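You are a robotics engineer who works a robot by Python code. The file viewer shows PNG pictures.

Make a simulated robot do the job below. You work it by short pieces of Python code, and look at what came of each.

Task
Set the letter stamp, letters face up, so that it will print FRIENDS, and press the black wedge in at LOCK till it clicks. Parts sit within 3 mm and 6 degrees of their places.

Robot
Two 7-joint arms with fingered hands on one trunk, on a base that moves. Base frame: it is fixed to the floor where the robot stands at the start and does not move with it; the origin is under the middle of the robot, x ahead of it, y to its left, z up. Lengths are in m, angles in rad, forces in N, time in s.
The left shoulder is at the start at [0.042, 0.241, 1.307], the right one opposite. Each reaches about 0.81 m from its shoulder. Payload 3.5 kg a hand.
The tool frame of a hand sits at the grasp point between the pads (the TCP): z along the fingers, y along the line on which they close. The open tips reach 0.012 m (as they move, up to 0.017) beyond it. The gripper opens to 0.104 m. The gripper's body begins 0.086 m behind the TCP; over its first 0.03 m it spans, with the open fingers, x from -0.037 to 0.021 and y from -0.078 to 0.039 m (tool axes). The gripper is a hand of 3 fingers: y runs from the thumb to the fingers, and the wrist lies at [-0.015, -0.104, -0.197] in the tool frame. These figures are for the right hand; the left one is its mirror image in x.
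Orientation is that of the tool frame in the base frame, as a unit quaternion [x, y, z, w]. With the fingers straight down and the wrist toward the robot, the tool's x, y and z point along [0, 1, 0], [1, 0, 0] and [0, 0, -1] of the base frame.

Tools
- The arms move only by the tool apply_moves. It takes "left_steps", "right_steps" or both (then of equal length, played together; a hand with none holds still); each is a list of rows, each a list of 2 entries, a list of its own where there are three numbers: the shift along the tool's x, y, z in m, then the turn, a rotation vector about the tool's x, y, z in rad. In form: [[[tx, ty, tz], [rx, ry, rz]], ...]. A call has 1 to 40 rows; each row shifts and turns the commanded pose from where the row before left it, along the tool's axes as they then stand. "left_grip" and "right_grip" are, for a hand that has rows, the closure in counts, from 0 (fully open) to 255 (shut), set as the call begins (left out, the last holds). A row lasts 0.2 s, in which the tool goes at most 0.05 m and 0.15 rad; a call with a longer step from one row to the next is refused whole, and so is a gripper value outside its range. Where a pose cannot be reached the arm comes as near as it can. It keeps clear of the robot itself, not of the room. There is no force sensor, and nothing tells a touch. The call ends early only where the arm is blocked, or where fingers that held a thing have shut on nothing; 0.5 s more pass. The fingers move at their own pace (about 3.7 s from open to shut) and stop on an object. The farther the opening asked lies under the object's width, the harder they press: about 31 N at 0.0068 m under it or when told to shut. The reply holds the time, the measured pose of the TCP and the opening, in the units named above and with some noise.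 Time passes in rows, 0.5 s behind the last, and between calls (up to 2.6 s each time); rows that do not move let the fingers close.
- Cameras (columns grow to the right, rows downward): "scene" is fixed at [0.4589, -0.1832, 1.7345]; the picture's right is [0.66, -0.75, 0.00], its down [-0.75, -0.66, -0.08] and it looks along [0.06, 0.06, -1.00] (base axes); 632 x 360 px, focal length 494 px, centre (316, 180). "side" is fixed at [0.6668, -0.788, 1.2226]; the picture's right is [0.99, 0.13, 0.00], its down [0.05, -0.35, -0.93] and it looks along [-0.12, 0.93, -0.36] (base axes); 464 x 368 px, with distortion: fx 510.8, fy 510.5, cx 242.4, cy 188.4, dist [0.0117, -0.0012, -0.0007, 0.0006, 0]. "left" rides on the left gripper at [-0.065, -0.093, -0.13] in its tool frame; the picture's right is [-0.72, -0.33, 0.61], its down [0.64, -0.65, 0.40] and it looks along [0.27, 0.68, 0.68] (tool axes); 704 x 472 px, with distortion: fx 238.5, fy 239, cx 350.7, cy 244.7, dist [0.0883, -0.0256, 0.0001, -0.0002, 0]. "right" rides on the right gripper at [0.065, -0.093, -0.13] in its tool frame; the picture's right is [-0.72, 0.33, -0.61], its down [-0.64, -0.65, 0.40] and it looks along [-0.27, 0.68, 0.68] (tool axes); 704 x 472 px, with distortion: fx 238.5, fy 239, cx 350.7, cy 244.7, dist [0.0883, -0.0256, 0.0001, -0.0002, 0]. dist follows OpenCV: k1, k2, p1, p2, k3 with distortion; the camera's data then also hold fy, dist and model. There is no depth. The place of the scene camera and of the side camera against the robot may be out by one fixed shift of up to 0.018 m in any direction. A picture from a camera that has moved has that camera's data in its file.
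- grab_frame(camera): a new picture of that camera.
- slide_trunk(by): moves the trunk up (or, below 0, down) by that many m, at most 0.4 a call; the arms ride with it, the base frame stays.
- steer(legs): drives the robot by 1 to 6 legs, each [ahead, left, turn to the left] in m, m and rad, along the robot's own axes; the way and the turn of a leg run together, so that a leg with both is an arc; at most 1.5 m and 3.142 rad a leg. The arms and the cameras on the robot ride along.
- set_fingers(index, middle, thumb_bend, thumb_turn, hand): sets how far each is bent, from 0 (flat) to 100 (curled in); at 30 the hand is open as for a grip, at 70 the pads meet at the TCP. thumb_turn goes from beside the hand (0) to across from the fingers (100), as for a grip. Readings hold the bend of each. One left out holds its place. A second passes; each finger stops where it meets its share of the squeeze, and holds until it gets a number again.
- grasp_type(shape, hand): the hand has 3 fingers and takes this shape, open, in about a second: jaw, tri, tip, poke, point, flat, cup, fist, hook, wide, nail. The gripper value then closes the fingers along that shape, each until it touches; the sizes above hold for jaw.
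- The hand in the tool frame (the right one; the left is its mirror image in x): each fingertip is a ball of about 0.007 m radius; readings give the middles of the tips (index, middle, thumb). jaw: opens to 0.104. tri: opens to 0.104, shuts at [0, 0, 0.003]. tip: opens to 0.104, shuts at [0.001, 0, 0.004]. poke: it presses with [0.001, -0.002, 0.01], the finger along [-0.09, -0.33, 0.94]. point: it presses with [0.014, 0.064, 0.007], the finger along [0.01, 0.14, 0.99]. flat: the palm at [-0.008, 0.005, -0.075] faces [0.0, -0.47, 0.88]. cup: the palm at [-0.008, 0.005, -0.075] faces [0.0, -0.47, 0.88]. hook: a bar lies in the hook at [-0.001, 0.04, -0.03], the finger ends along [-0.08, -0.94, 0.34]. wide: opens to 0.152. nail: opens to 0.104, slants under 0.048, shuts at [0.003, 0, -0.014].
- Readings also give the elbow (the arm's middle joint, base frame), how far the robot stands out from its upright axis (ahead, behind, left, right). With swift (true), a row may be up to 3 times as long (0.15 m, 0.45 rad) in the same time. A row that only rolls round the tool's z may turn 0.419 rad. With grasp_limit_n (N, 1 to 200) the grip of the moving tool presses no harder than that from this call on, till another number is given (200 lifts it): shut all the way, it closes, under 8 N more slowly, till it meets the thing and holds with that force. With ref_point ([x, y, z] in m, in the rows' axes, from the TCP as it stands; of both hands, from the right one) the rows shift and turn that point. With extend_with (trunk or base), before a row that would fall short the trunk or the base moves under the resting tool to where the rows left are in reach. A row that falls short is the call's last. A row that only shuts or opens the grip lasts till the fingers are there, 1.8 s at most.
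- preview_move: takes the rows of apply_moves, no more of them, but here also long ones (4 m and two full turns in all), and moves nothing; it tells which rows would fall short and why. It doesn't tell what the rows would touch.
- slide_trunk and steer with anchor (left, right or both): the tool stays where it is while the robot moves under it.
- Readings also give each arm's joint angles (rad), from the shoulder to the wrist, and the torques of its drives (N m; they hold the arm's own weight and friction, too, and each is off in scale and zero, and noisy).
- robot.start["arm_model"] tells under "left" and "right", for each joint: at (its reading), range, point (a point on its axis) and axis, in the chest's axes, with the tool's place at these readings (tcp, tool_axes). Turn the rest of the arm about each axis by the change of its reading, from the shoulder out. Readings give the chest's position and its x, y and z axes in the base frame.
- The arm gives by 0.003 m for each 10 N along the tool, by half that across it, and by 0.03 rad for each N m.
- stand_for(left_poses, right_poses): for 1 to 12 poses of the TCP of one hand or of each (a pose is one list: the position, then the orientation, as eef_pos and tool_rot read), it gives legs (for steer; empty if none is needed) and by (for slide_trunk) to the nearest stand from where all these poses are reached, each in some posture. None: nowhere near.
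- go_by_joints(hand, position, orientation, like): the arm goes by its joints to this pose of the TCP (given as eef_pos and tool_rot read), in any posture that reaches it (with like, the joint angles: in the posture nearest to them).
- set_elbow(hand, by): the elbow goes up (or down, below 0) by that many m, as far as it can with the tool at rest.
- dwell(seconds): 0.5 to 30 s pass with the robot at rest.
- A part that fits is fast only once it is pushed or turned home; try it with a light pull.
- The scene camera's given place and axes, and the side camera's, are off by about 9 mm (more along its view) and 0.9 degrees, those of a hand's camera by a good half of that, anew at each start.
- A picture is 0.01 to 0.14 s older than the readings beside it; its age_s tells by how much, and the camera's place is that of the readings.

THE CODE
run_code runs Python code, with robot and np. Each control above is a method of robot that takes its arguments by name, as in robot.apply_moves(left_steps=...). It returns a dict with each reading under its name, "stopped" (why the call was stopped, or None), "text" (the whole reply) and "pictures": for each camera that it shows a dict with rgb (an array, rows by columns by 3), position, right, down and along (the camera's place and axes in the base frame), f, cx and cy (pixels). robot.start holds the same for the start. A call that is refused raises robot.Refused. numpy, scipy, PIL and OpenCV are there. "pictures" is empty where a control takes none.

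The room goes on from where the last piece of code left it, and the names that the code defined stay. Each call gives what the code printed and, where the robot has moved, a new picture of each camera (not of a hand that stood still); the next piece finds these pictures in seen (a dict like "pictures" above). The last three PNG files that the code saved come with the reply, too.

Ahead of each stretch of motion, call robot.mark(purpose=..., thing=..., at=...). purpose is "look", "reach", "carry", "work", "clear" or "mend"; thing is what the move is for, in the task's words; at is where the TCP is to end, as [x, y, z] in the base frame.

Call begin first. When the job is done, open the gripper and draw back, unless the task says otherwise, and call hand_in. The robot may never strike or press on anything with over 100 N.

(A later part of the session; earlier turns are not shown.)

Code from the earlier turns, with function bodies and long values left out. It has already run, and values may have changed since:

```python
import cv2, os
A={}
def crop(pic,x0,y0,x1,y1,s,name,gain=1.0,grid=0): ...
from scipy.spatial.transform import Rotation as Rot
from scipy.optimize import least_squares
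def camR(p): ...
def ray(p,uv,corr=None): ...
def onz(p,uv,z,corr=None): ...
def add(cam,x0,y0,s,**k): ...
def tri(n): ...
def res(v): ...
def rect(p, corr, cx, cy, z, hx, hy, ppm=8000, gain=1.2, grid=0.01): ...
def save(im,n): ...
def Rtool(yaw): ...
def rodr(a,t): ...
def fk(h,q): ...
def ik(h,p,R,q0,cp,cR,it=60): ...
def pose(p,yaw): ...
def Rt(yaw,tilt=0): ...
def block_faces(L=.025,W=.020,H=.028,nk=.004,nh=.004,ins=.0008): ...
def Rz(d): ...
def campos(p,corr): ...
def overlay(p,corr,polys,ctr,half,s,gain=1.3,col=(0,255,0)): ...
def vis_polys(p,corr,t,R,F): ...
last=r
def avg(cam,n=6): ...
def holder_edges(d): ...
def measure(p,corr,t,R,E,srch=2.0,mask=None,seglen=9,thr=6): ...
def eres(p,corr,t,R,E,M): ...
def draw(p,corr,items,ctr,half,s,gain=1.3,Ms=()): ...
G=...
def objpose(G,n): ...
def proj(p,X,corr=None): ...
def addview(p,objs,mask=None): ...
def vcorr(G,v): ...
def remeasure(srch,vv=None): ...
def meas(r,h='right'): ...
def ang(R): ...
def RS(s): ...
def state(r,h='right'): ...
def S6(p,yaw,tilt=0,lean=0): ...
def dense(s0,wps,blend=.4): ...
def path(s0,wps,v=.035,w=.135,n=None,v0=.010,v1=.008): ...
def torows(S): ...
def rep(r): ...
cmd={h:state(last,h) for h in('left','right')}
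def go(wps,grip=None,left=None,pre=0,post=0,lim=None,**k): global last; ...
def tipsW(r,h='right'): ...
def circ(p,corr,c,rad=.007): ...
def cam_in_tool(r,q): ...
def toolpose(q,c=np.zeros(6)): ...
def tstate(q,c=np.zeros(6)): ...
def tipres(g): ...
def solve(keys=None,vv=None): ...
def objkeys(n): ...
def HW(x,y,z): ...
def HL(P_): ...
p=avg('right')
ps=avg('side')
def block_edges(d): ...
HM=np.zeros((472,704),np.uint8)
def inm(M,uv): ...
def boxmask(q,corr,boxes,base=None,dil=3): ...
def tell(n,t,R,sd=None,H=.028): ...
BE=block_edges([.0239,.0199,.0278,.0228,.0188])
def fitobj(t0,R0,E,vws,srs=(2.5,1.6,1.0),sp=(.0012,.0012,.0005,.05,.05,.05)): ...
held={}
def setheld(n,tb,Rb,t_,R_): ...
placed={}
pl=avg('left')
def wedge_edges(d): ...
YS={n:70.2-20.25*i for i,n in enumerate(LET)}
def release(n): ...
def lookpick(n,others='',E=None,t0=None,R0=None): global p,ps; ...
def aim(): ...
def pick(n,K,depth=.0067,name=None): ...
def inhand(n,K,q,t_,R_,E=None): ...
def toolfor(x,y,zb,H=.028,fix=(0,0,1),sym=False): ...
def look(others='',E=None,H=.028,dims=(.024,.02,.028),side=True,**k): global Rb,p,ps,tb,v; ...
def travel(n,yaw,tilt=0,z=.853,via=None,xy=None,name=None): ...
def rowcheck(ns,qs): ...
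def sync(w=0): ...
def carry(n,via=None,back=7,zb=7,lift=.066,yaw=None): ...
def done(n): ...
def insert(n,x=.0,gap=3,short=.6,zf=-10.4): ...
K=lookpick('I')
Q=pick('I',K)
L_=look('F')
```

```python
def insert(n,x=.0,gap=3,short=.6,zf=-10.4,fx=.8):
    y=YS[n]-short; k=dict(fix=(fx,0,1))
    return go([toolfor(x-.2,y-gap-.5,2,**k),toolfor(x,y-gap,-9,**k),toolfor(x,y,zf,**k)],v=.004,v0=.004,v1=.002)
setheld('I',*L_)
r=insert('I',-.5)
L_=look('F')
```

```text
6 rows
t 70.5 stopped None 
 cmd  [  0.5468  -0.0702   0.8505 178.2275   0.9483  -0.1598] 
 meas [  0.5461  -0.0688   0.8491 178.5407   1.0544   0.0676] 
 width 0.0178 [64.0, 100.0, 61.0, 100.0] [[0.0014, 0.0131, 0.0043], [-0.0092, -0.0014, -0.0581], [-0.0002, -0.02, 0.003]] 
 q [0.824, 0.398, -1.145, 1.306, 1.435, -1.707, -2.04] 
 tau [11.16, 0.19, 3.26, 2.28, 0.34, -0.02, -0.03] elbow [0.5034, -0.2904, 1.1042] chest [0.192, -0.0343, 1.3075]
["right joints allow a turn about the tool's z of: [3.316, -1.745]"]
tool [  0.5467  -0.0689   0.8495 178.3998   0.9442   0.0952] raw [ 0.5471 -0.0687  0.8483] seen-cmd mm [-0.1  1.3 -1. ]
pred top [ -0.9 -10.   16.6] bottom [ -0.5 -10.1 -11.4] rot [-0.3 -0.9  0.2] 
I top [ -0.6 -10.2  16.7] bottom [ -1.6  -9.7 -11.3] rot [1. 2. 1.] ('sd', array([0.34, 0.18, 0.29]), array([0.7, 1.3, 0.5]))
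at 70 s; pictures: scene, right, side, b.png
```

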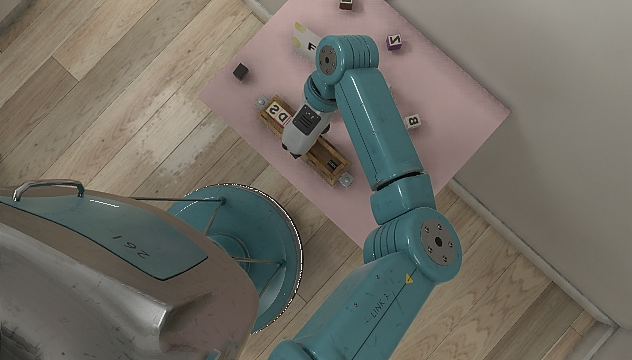

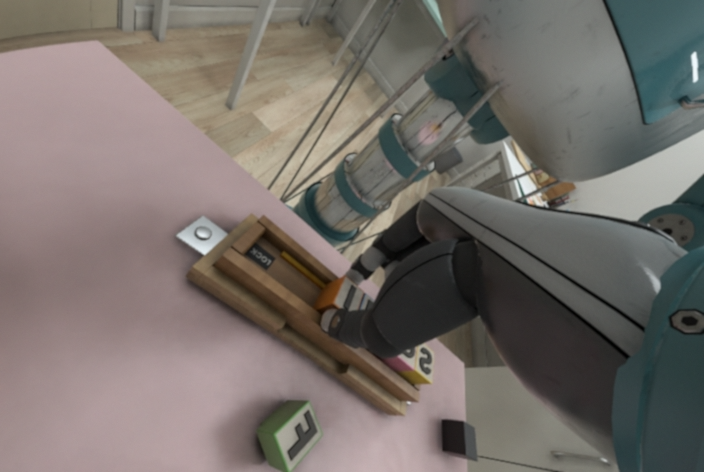

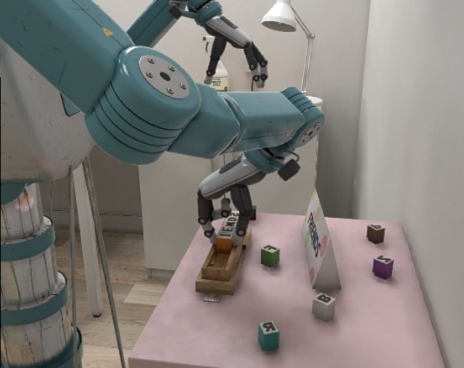

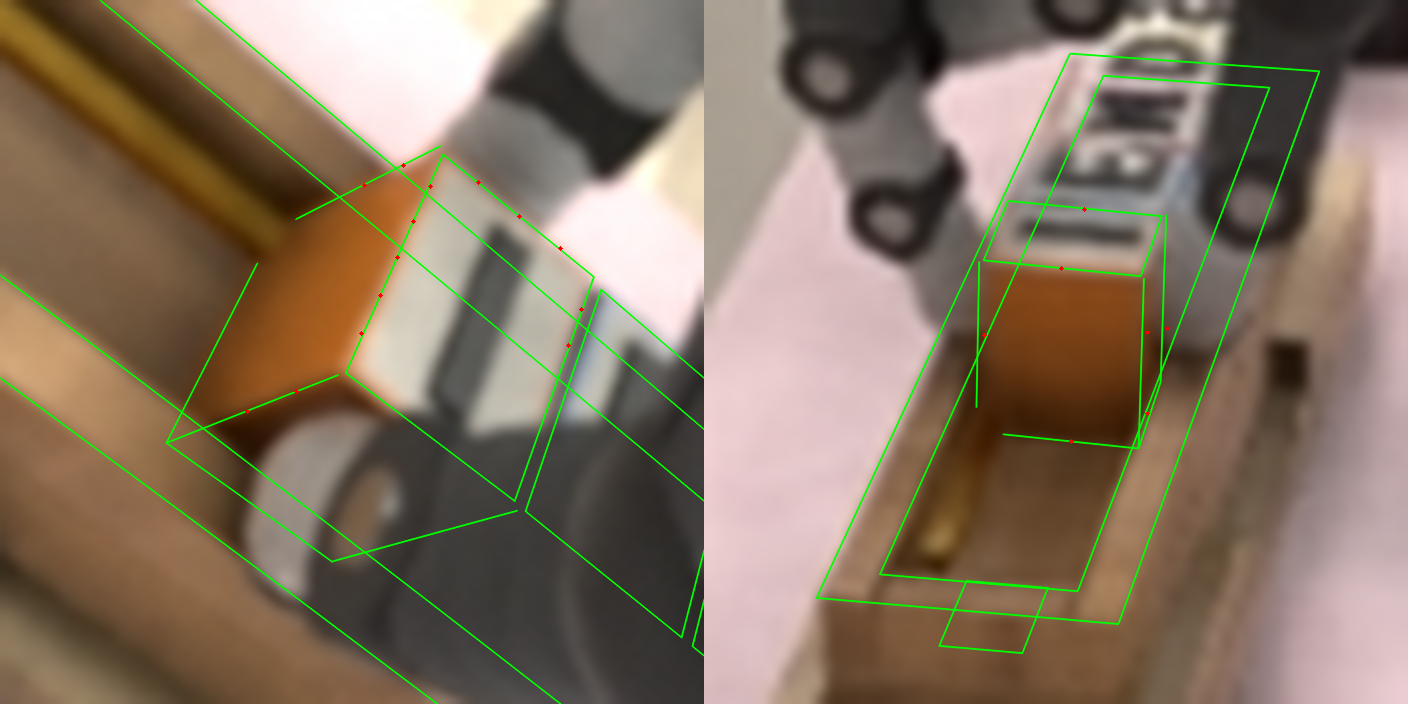

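```python
done('I')
r=travel('R',113.5)
K=lookpick('R')
rowcheck('SDNEI',[(avg('scene'),G['cscene'])])
```

```text
1 rows
t 71.9 stopped None 
 cmd  [  0.5468  -0.0702   0.8505 178.2275   0.9483  -0.1598] 
 meas [  0.5457  -0.0673   0.8478 178.5407   1.0544   0.0676] 
 width 0.044 [53.0, 94.0, 53.0, 100.0] [[-0.0001, 0.0292, 0.0038], [-0.0091, -0.0033, -0.0495], [-0.0005, -0.0301, 0.0028]] 
 q [0.822, 0.398, -1.145, 1.304, 1.433, -1.705, -2.042] 
 tau [12.18, 1.05, 3.76, 2.85, 0.36, -0.3, 0.08] elbow [0.5049, -0.2897, 1.103] chest [0.1921, -0.0342, 1.3074]
["right joints allow a turn about the tool's z of: [3.316, -1.745]"]
13 rows
t 74.9 stopped None 
 cmd  [  0.6367  -0.2602   0.853  113.5      0.       0.    ] 
 meas [  0.6396  -0.2577   0.8481 114.0138   0.2719  -0.1765] 
 width 0.0441 [53.0, 93.0, 53.0, 100.0] [[-0.0001, 0.0292, 0.0038], [-0.009, -0.0039, -0.0476], [-0.0005, -0.0301, 0.0028]] 
 q [0.525, 0.899, -0.709, 1.283, 1.696, -1.328, -1.712] 
 tau [8.73, 8.05, 4.41, 2.46, 0.39, -0.04, 0.03] elbow [0.4473, -0.4434, 1.1355] chest [0.192, -0.0342, 1.3074]
["right joints allow a turn about the tool's z of: [1.047, -1.92]"]
tool raw [  0.6414  -0.26     0.8481 113.9921   0.3092  -0.0938]
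R seen at [ 0.6362 -0.2613  0.8273] 113.71564887150846 expected [ 0.6367 -0.2602  0.8271] 113.545917540678 sd [0.0001 0.0003 0.0004 0.003  0.003  0.0132]
at 75 s; pictures: scene, right, side, b.png, c.png
```

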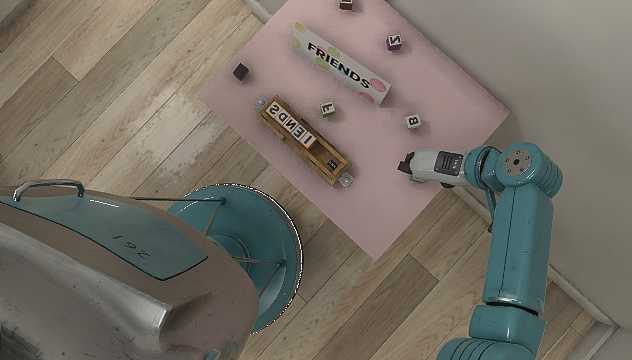

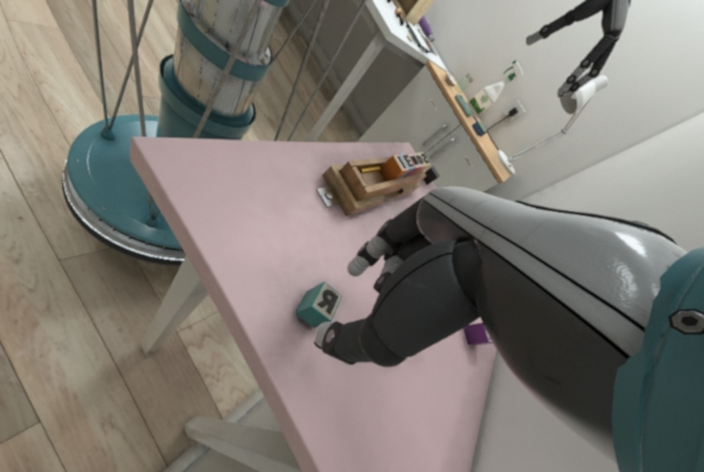

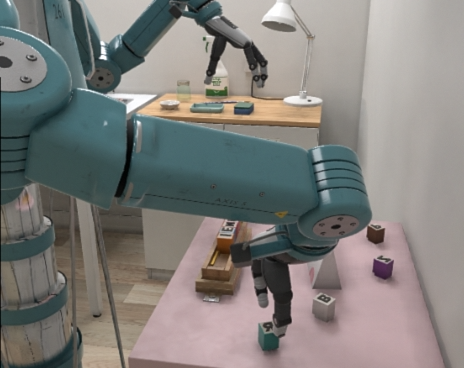

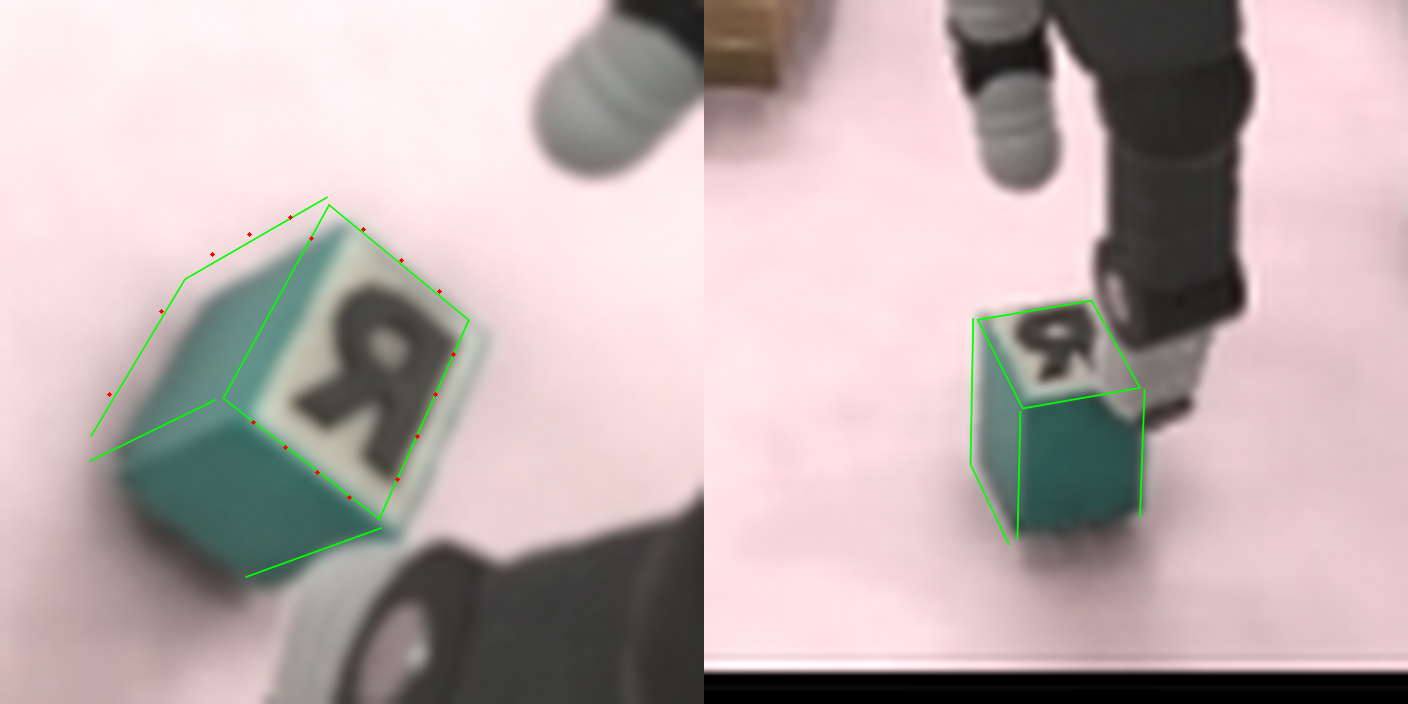

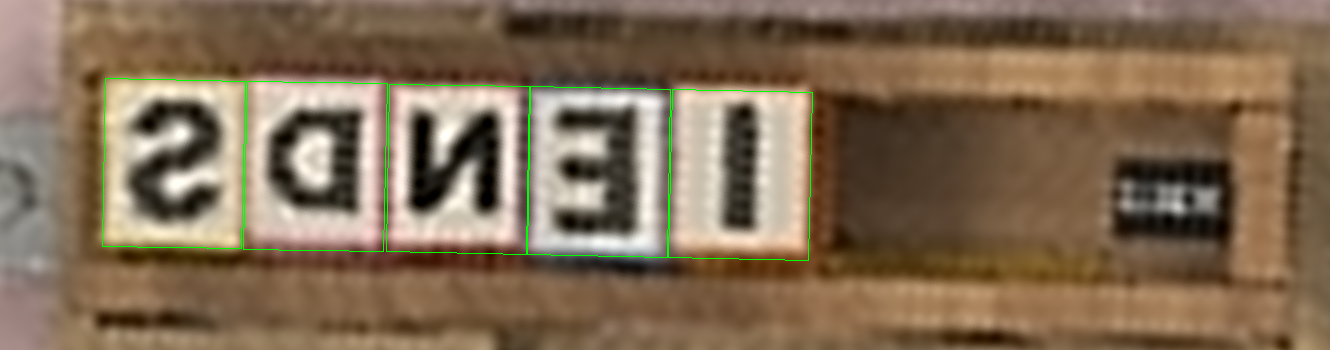

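```python
OM=HM.copy()*0; cv2.fillPoly(OM,[np.array([(312,340),(316,324),(330,317),(365,317),(372,285),(346,276),(347,258),(420,200),(430,180),(704,230),(704,472),(600,472),(480,335),(390,374),(335,364)],np.int32)],1)
def refit(n,E=None,t0=None,R0=None):
    E=E or BE
    if t0 is None: t0,R0=objpose(G,n)[:2]
    best=None
    for dx in(-.003,0,.003):
        for dy in(-.003,0,.003):
            tb,Rb,Ms,sdb=fitobj(t0+[dx,dy,0],R0,E,[(p,G['cright'],lambda uv,P_:inm(OM,uv))],srs=(2.5,1.5,1.0),sp=(.002,.002,.0004,.003,.003,.05))
            w=np.array([m[4] for m in Ms[0]]); e=eres(p,G['cright'],tb,Rb,E,Ms[0])/w; sc=(w*np.exp(-(e/.6)**2)).sum()
            if best is None or sc>best[0]: best=(sc,tb,Rb,Ms)
    sc,tb,Rb,Ms=best; th=np.degrees(np.arctan2(Rb[1,0],Rb[0,0])); print(n,'seen at',tb,th,'expected',t0,'score',sc)
    t_,R_=toolpose(p); T=np.array(last['right_fingertips'])@R_.T+t_+(t0-tb)
    save(np.hstack([draw(p,G['cright'],[(tb,Rb,E)],tb,44,8,1.3,Ms[0]),overlay(ps,G['cside'],[circ(ps,G['cside'],t) for t in T],t0,44,8,1.3)]),'b.png')
    print('hand by sight',t_+t0-tb)
    return tb,Rb,th
K=refit('R')
```

```text
R seen at [ 0.6389 -0.2603  0.8275] 112.93276148910493 expected [ 0.6367 -0.2602  0.8271] score 16.12005132979755
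hand by sight [ 0.6392 -0.26    0.8477]
at 75 s; pictures: b.png
```

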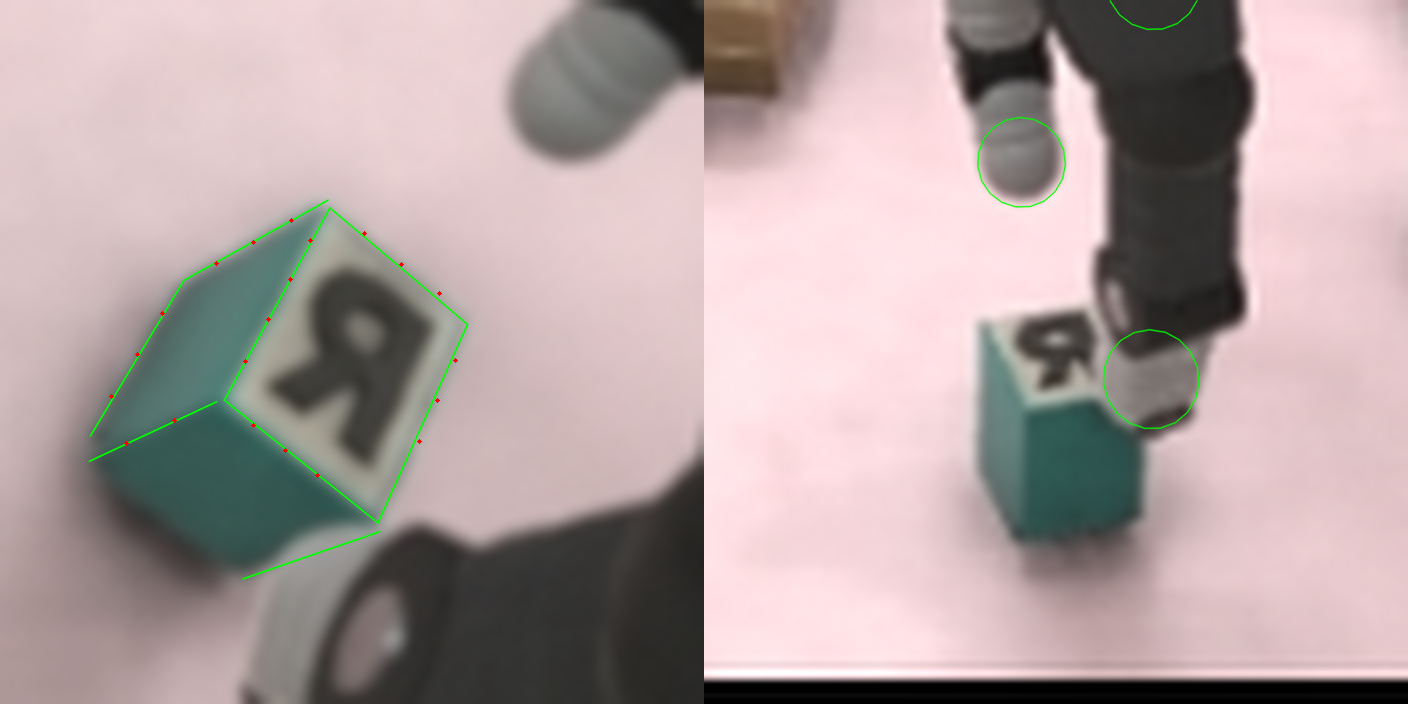

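```python
def sync(w=0): pass
Q=pick('R',K); inhand('R',K,*Q)
assert .013<last['right_width']<.027
```

```text
3 rows
t 75.8 stopped None 
 cmd  [  0.6387  -0.2596   0.8248 112.9328   0.       0.    ] 
 meas [  0.637   -0.2575   0.8272 112.5975   0.1348  -0.0899] 
 width 0.0441 [53.0, 93.0, 53.0, 100.0] [[-0.0001, 0.0292, 0.0038], [-0.009, -0.0039, -0.0476], [-0.0005, -0.0301, 0.0028]] 
 q [0.52, 0.876, -0.747, 1.227, 1.703, -1.278, -1.74] 
 tau [9.1, 7.43, 4.12, 2.39, 0.32, -0.09, 0.1] elbow [0.4481, -0.4373, 1.1279] chest [0.192, -0.0342, 1.3081]
["right joints allow a turn about the tool's z of: [1.047, -1.92]"]
1 rows
t 77.7 stopped None 
 cmd  [  0.6387  -0.2596   0.8248 112.9328   0.       0.    ] 
 meas [  0.637   -0.2573   0.8272 112.5975   0.1348  -0.0899] 
 width 0.0209 [63.0, 97.0, 62.0, 100.0] [[-0.0002, 0.0162, 0.0037], [-0.009, -0.003, -0.0526], [0.0005, -0.0183, 0.0031]] 
 q [0.522, 0.876, -0.747, 1.227, 1.703, -1.278, -1.74] 
 tau [9.25, 7.22, 4.21, 2.16, 0.42, -0.16, 0.07] elbow [0.4465, -0.4382, 1.1292] chest [0.192, -0.0342, 1.3081]
["right joints allow a turn about the tool's z of: [1.047, -1.92]"]
tool raw [  0.6358  -0.2604   0.8268 112.6853   0.0139   0.0211]
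in hand [-0.0042 -0.0016 -0.0007] moved [0.0013 0.0001 0.    ] [-0.4679  0.1973  2.4216]
at 78 s; pictures: scene, right, side, a.png
```

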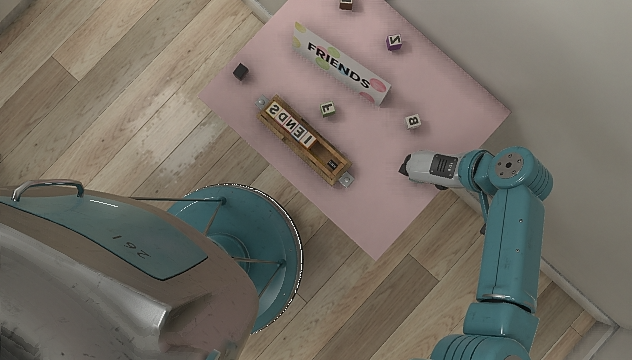

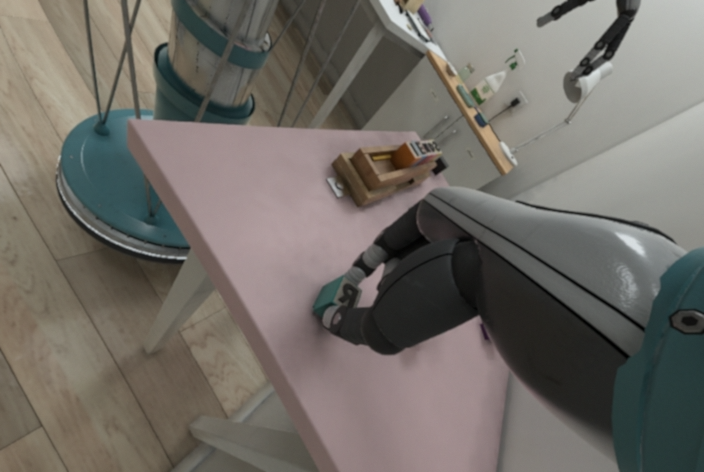

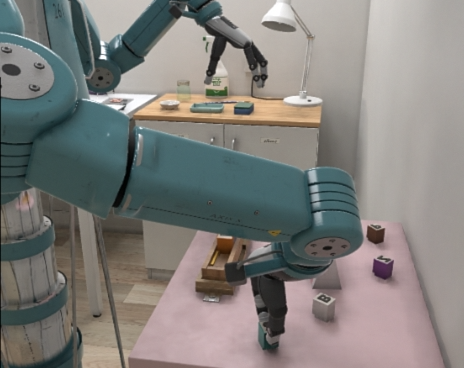

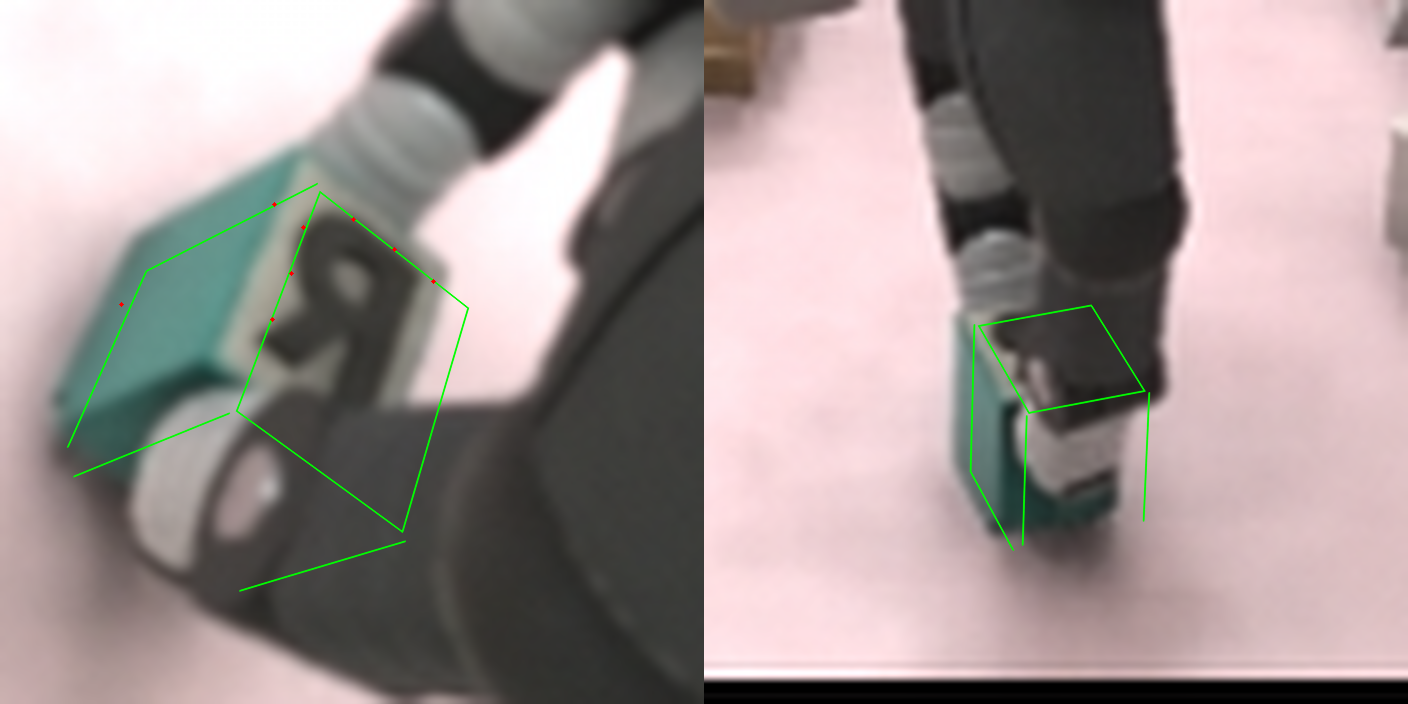

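```python
def multifit(t0,R0,E,vws,offs,**k):
    best=None
    for o in offs:
        tb,Rb,Ms,sdb=fitobj(t0+o,R0,E,vws,**k); sc=0
        for (q,c,m),M in zip(vws,Ms):
            if M: w=np.array([m[4] for m in M]); e=eres(q,c,tb,Rb,E,M)/w; sc+=(w*np.exp(-(e/.6)**2)).sum()
        if best is None or sc>best[0]: best=(sc,tb,Rb,Ms,sdb)
    return best[1:]
OFF=[np.array([a,b,0]) for a in(0,-.002,.002) for b in(0,-.002,.002)]
def inhand(n,K,q,t_,R_,E=None):
    E=E or BE; t0=np.r_[t_[:2],K[0][2]]
    tb,Rb,Ms,sdb=multifit(t0,K[1],E,[(q,G['cright'],lambda uv,P_:inm(HM,uv))],OFF,sp=(.0015,.0015,.0004,.02,.02,.04))
    held.update(n=n,t=R_.T@(tb-t_),R=R_.T@Rb); print('in hand',held['t'],'moved',tb-K[0],Rot.from_matrix(Rb@K[1].T).as_rotvec(degrees=True))
    s_=avg('side',2)
    save(np.hstack([draw(q,G['cright'],[(tb,Rb,E)],tb,44,8,1.4,Ms[0]),draw(s_,G['cside'],[(tb,Rb,E)],tb,44,8,1.3)]),'a.png')
inhand('R',K,*Q)
```

```text
in hand [-0.0008  0.0008 -0.0008] moved [-0.0028  0.0009  0.0001] [-0.5357  0.1127  0.3527]
at 78 s; pictures: a.png
```

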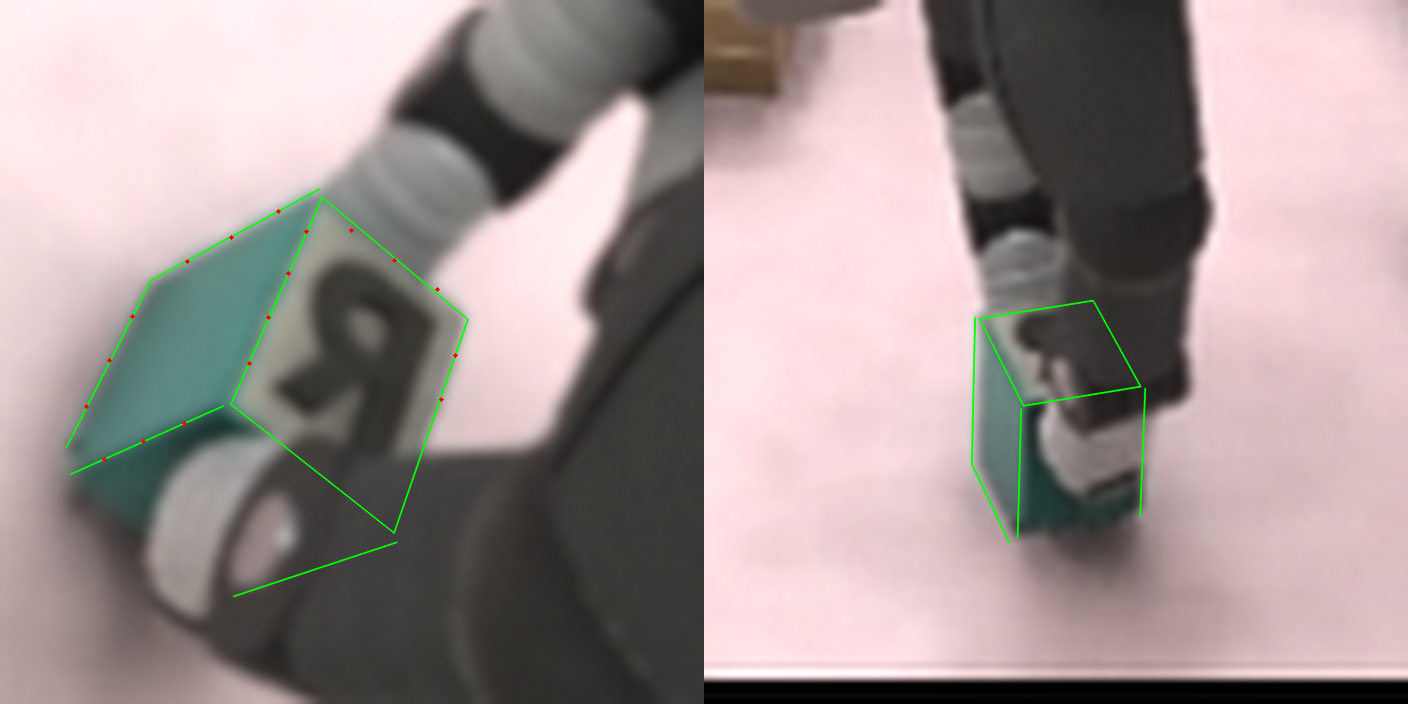

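```python
cmd['right'][:3]=.5*(cmd['right'][:3]+Q[1])
r=carry('R',yaw=0,zb=8)
L_=look('')
```

```text
hover [ 0.5473 -0.0958  0.8718 -1.7853 -0.      0.    ]
19 rows
t 82.0 stopped None 
 cmd  [ 0.5473 -0.0958  0.8718 -1.7853 -0.      0.    ] 
 meas [ 0.5464 -0.0927  0.875  -1.7827 -0.162   0.0025] 
 width 0.0209 [63.0, 100.0, 62.0, 100.0] [[-0.0002, 0.0162, 0.0037], [-0.0081, -0.0019, -0.0585], [0.0005, -0.0165, 0.0028]] 
 q [-0.002, 0.368, -0.682, 2.161, -0.316, -1.55, 1.04] 
 tau [4.08, 1.04, 1.46, 4.84, -0.47, 0.41, 0.07] elbow [0.3073, -0.347, 1.0174] chest [0.1921, -0.0341, 1.3076]
["right joints allow a turn about the tool's z of: [0.873, -5.061]"]
tool [ 0.5465 -0.0949  0.8736 -1.8478 -0.1586  0.1451] raw [ 0.5465 -0.0949  0.8737] seen-cmd mm [-0.7  0.8  1.8]
pred top [ -1.1 -37.4  37.8] bottom [ -1.4 -37.1   9.8] rot [ 0.5  0.5 -0.1] 
R top [ -1.6 -37.2  38.4] bottom [ -1.5 -36.7  10.4] rot [ 0.9 -0.1 -0.1] ('sd', array([0.24, 0.1 , 0.16]), array([0.4, 0.9, 0.4]))
at 82 s; pictures: scene, right, side, b.png
```

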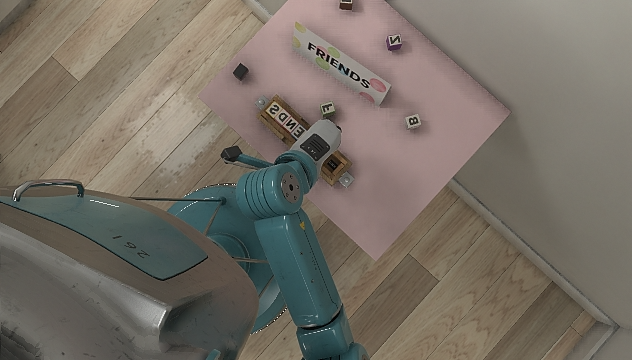

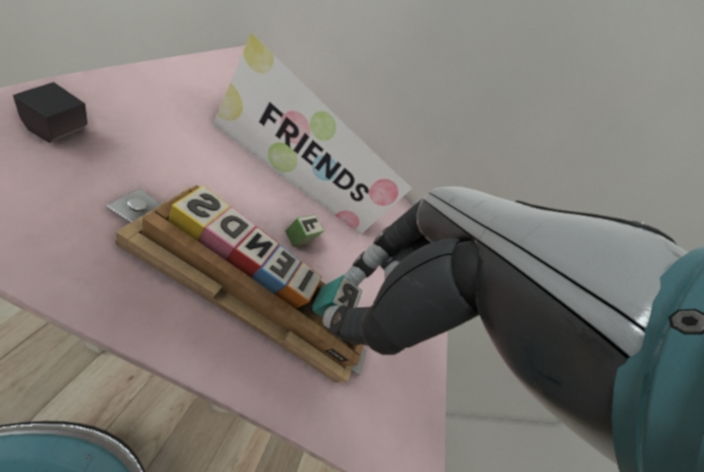

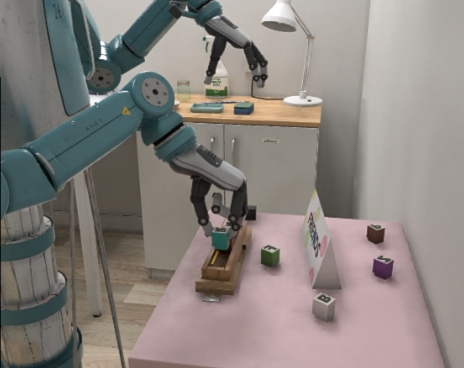

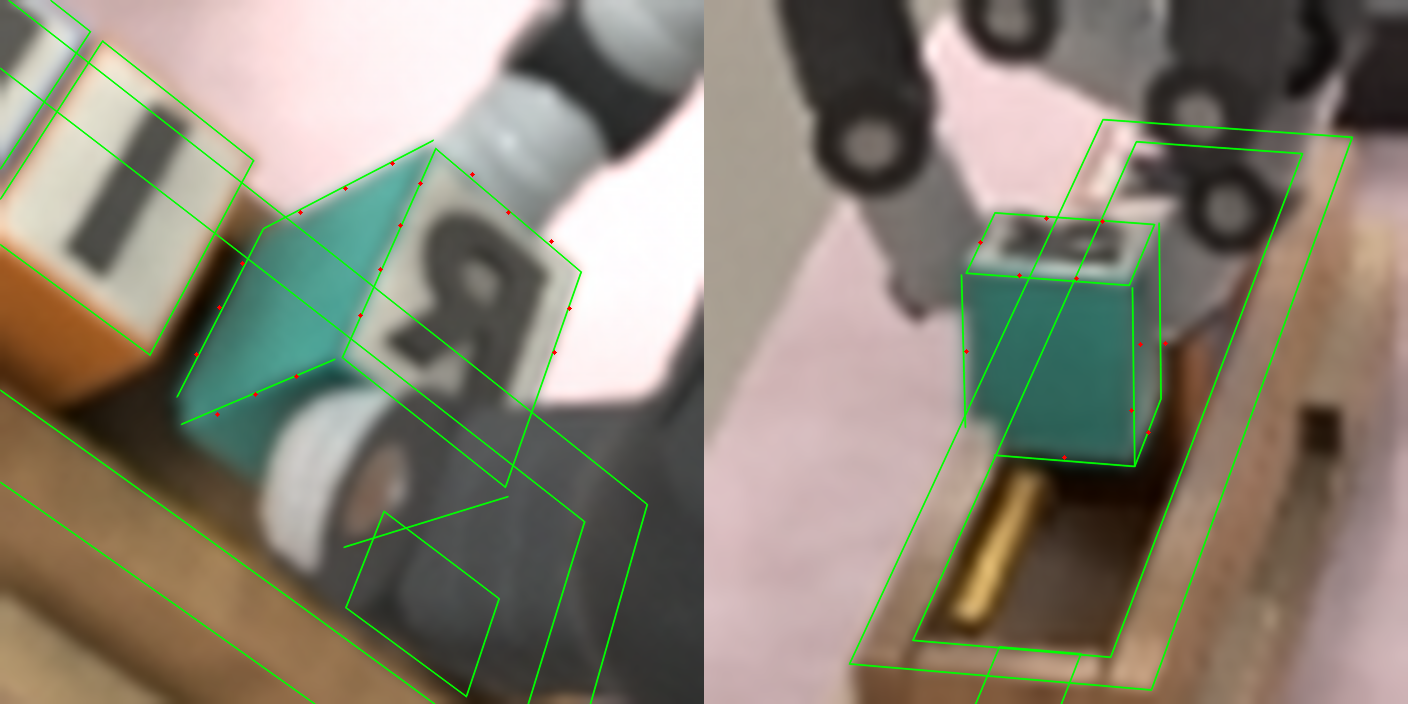

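```python
setheld('R',*L_)
r=insert('R',-.2,short=.4,fx=.5)
L_=look('')
```

```text
7 rows
t 84.3 stopped None 
 cmd  [ 0.548  -0.0895  0.8528 -1.7831  0.314   0.1402] 
 meas [ 0.5466 -0.087   0.8529 -1.7832  0.7304  0.0697] 
 width 0.0203 [63.0, 100.0, 62.0, 100.0] [[-0.0002, 0.0162, 0.0037], [-0.0081, -0.0019, -0.0585], [0.0005, -0.0165, 0.0028]] 
 q [0.007, 0.358, -0.716, 2.079, -0.344, -1.501, 1.079] 
 tau [4.33, -0.33, 0.42, 4.49, -0.24, 0.15, 0.06] elbow [0.311, -0.3397, 1.0167] chest [0.1921, -0.0343, 1.3079]
["right joints allow a turn about the tool's z of: [0.873, -4.887]"]
tool [ 0.5457 -0.089   0.8513 -1.9277  0.5871  0.0978] raw [ 0.5457 -0.0881  0.8516] seen-cmd mm [-2.3  0.4 -1.4]
pred top [ -2.6 -31.2  16.2] bottom [ -2.5 -31.1 -11.8] rot [ 0.2 -0.1 -0.1] 
R top [ -1.5 -30.6  16.7] bottom [ -1.  -29.6 -11.3] rot [ 2.  -1.   0.1] ('sd', array([0.23, 0.13, 0.2 ]), array([0.9, 1. , 0.6]))
at 84 s; pictures: scene, right, side, b.png
```

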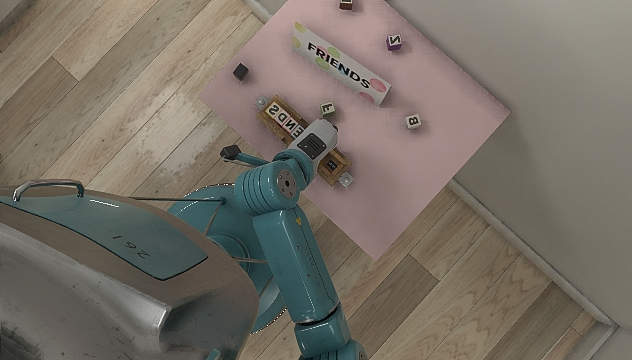

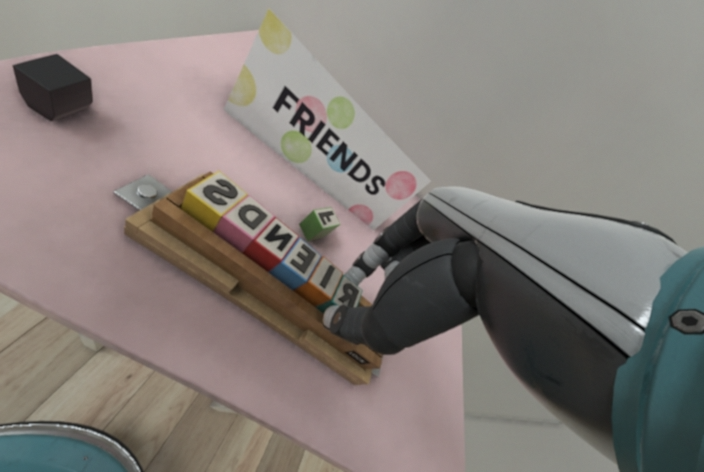

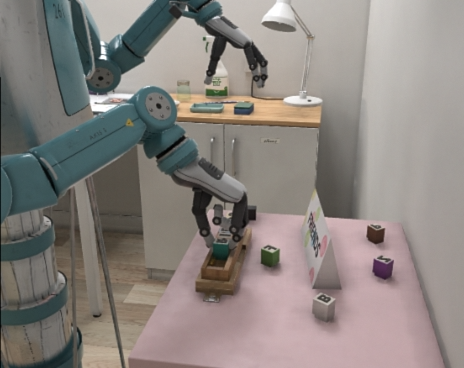

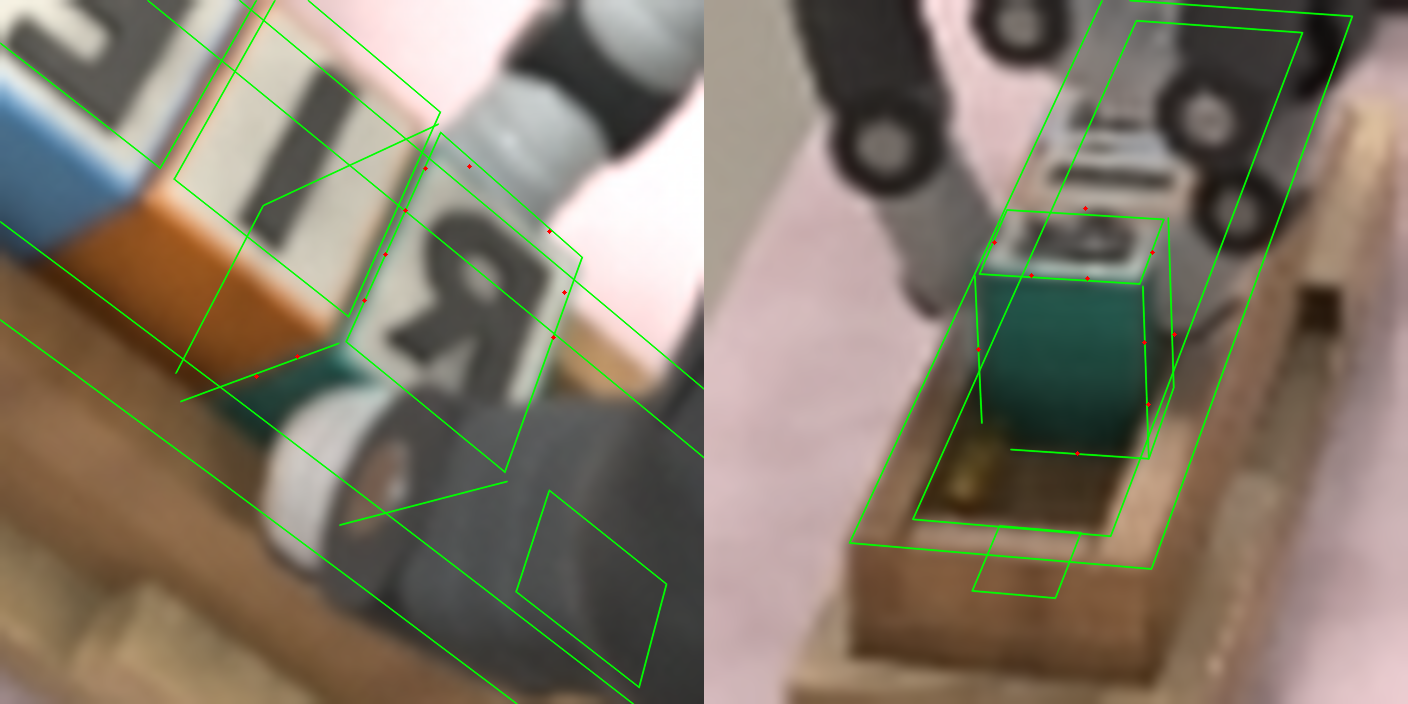

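```python
done('R')
r=travel('F',147.5,z=.855)
K=lookpick('F'); K=refit('F')
rowcheck('SDNEIR',[(avg('scene'),G['cscene']),(p,G['cright'])])
```

```text
1 rows
t 86.0 stopped None 
 cmd  [ 0.548  -0.0895  0.8528 -1.7831  0.314   0.1402] 
 meas [ 0.5462 -0.0867  0.8528 -1.7836  0.6507  0.152 ] 
 width 0.0425 [53.0, 93.0, 53.0, 100.0] [[0.0005, 0.0287, 0.0041], [-0.0092, -0.0037, -0.0476], [0.0007, -0.0292, 0.0039]] 
 q [0.007, 0.358, -0.716, 2.079, -0.342, -1.501, 1.079] 
 tau [4.68, 0.53, 1.29, 4.69, -0.53, 0.31, 0.07] elbow [0.311, -0.3397, 1.0167] chest [0.192, -0.0342, 1.3079]
["right joints allow a turn about the tool's z of: [0.873, -4.887]"]
23 rows
t 91.1 stopped None 
 cmd  [  0.6206  -0.0536   0.855  147.5      0.       0.    ] 
 meas [  0.6198  -0.0531   0.8563 147.2303  -0.2103   0.1463] 
 width 0.0425 [53.0, 93.0, 53.0, 100.0] [[0.0005, 0.0287, 0.0041], [-0.0096, -0.0044, -0.0469], [0.0007, -0.0292, 0.0039]] 
 q [0.901, 0.386, -1.073, 1.054, 1.541, -1.511, -1.806] 
 tau [13.58, 0.95, 3.58, 2.83, 0.42, -0.25, 0.07] elbow [0.519, -0.2811, 1.1232] chest [0.1921, -0.0342, 1.3079]
["right joints allow a turn about the tool's z of: [3.491, -1.571]"]
tool raw [  0.6201  -0.0526   0.8557 147.1605  -0.1498   0.2369]
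F seen at [ 0.6216 -0.0532  0.827 ] 148.2671685113388 expected [ 0.6206 -0.0536  0.8271] 147.5230699281903 sd [0.0002 0.0003 0.0004 0.0029 0.0029 0.0148]
F seen at [ 0.6205 -0.0522  0.8269] 147.10738713924798 expected [ 0.6206 -0.0536  0.8271] score 10.75630046144827
hand by sight [ 0.6203 -0.054   0.8559]
at 91 s; pictures: scene, right, side, b.png, c.png
```

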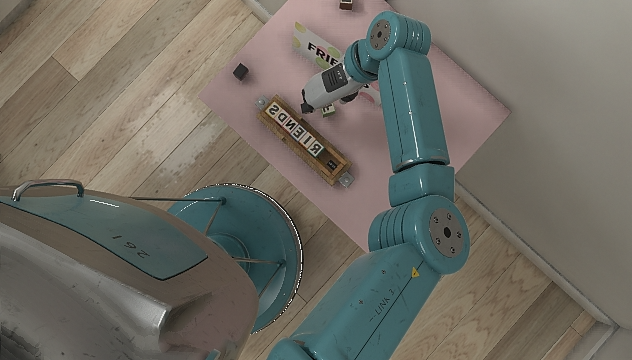

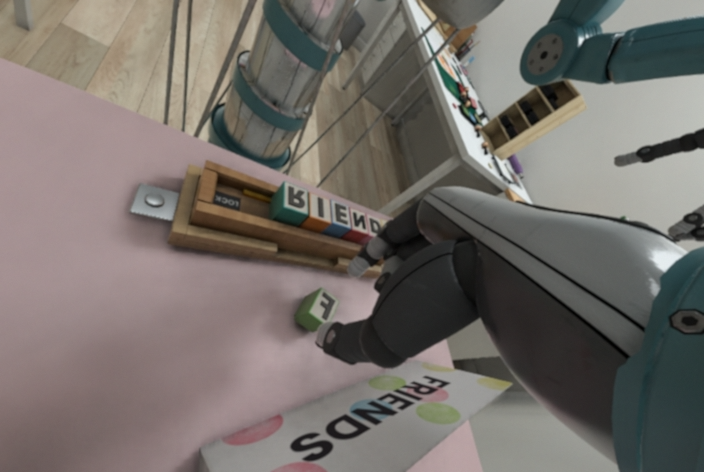

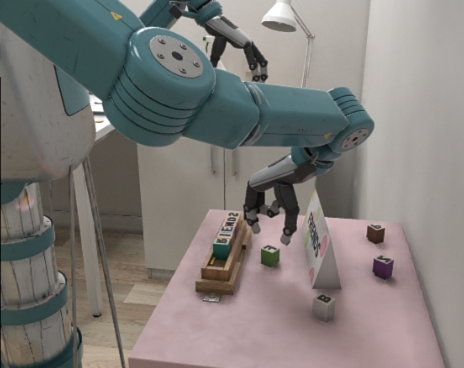

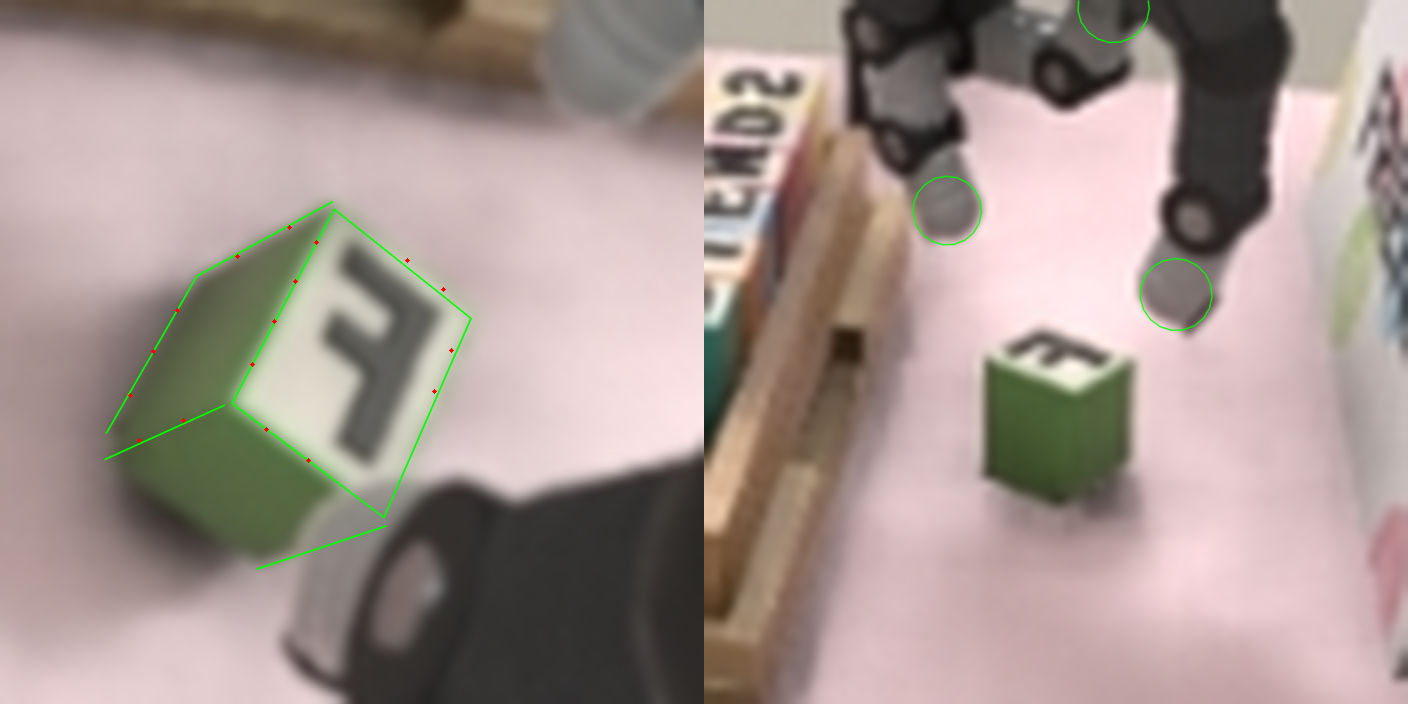

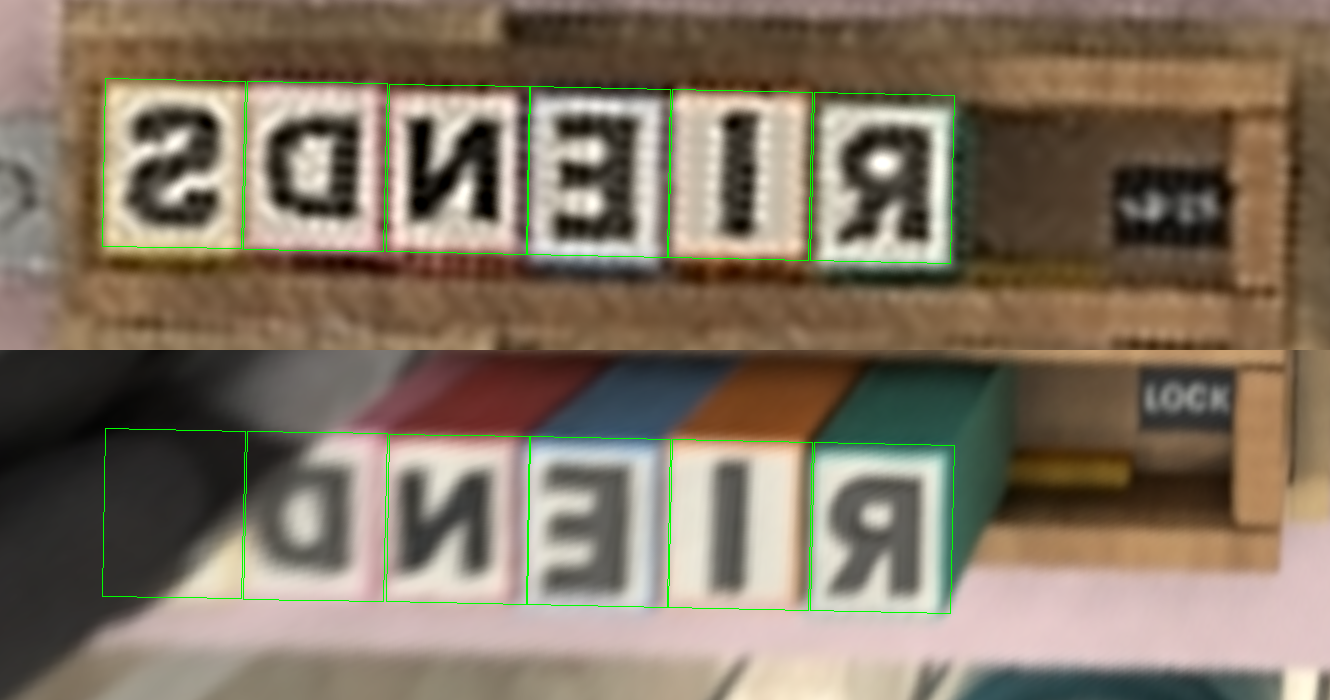

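```python
def hfit(qs):
    x=G['hp'].copy(); E=holder_edges(G['hd']); bx=[(t,R,(.024,.02,.028)) for t,R in placed.values()]
    for sr in(1.5,1.0):
        Ms=[]
        for q,c in qs:
            M=boxmask(q,c,bx,None,1); Ms.append(measure(q,c,x[:3],Rz(x[3]),E if q['cam']=='scene' else E[:8],srch=sr,mask=lambda uv,P_:inm(M,uv)))
        f=lambda y: np.concatenate([eres(q,c,np.r_[y[:2],x[2]],Rz(y[2]),E,M) for (q,c),M in zip(qs,Ms)])/.3
        s=least_squares(f,x[[0,1,3]],x_scale='jac',loss='cauchy'); x[[0,1,3]]=s.x
    return x
sc=avg('scene')
for nm,a,b in(('scene',A['scene'],sc),('side',A['side'],ps)):
    x0_,x1_=hfit([(a,G['c'+nm])]),hfit([(b,G['c'+nm])]); print(nm,x0_,x1_,x1_-x0_)
pl2=avg('left'); print(pl2['position'],pl['position'])
```

```text
scene [ 0.5492 -0.0584  0.8365 -1.238 ] [ 0.5488 -0.0581  0.8365 -1.3017] [-0.0004  0.0002  0.     -0.0637]
side [ 0.5491 -0.0583  0.8365 -1.1351] [ 0.5484 -0.0578  0.8365 -1.0678] [-0.0007  0.0005  0.      0.0673]
[0.4039 0.2769 1.1595] [0.4039 0.2767 1.1593]
at 91 s; pictures: none, as the robot has not moved
```

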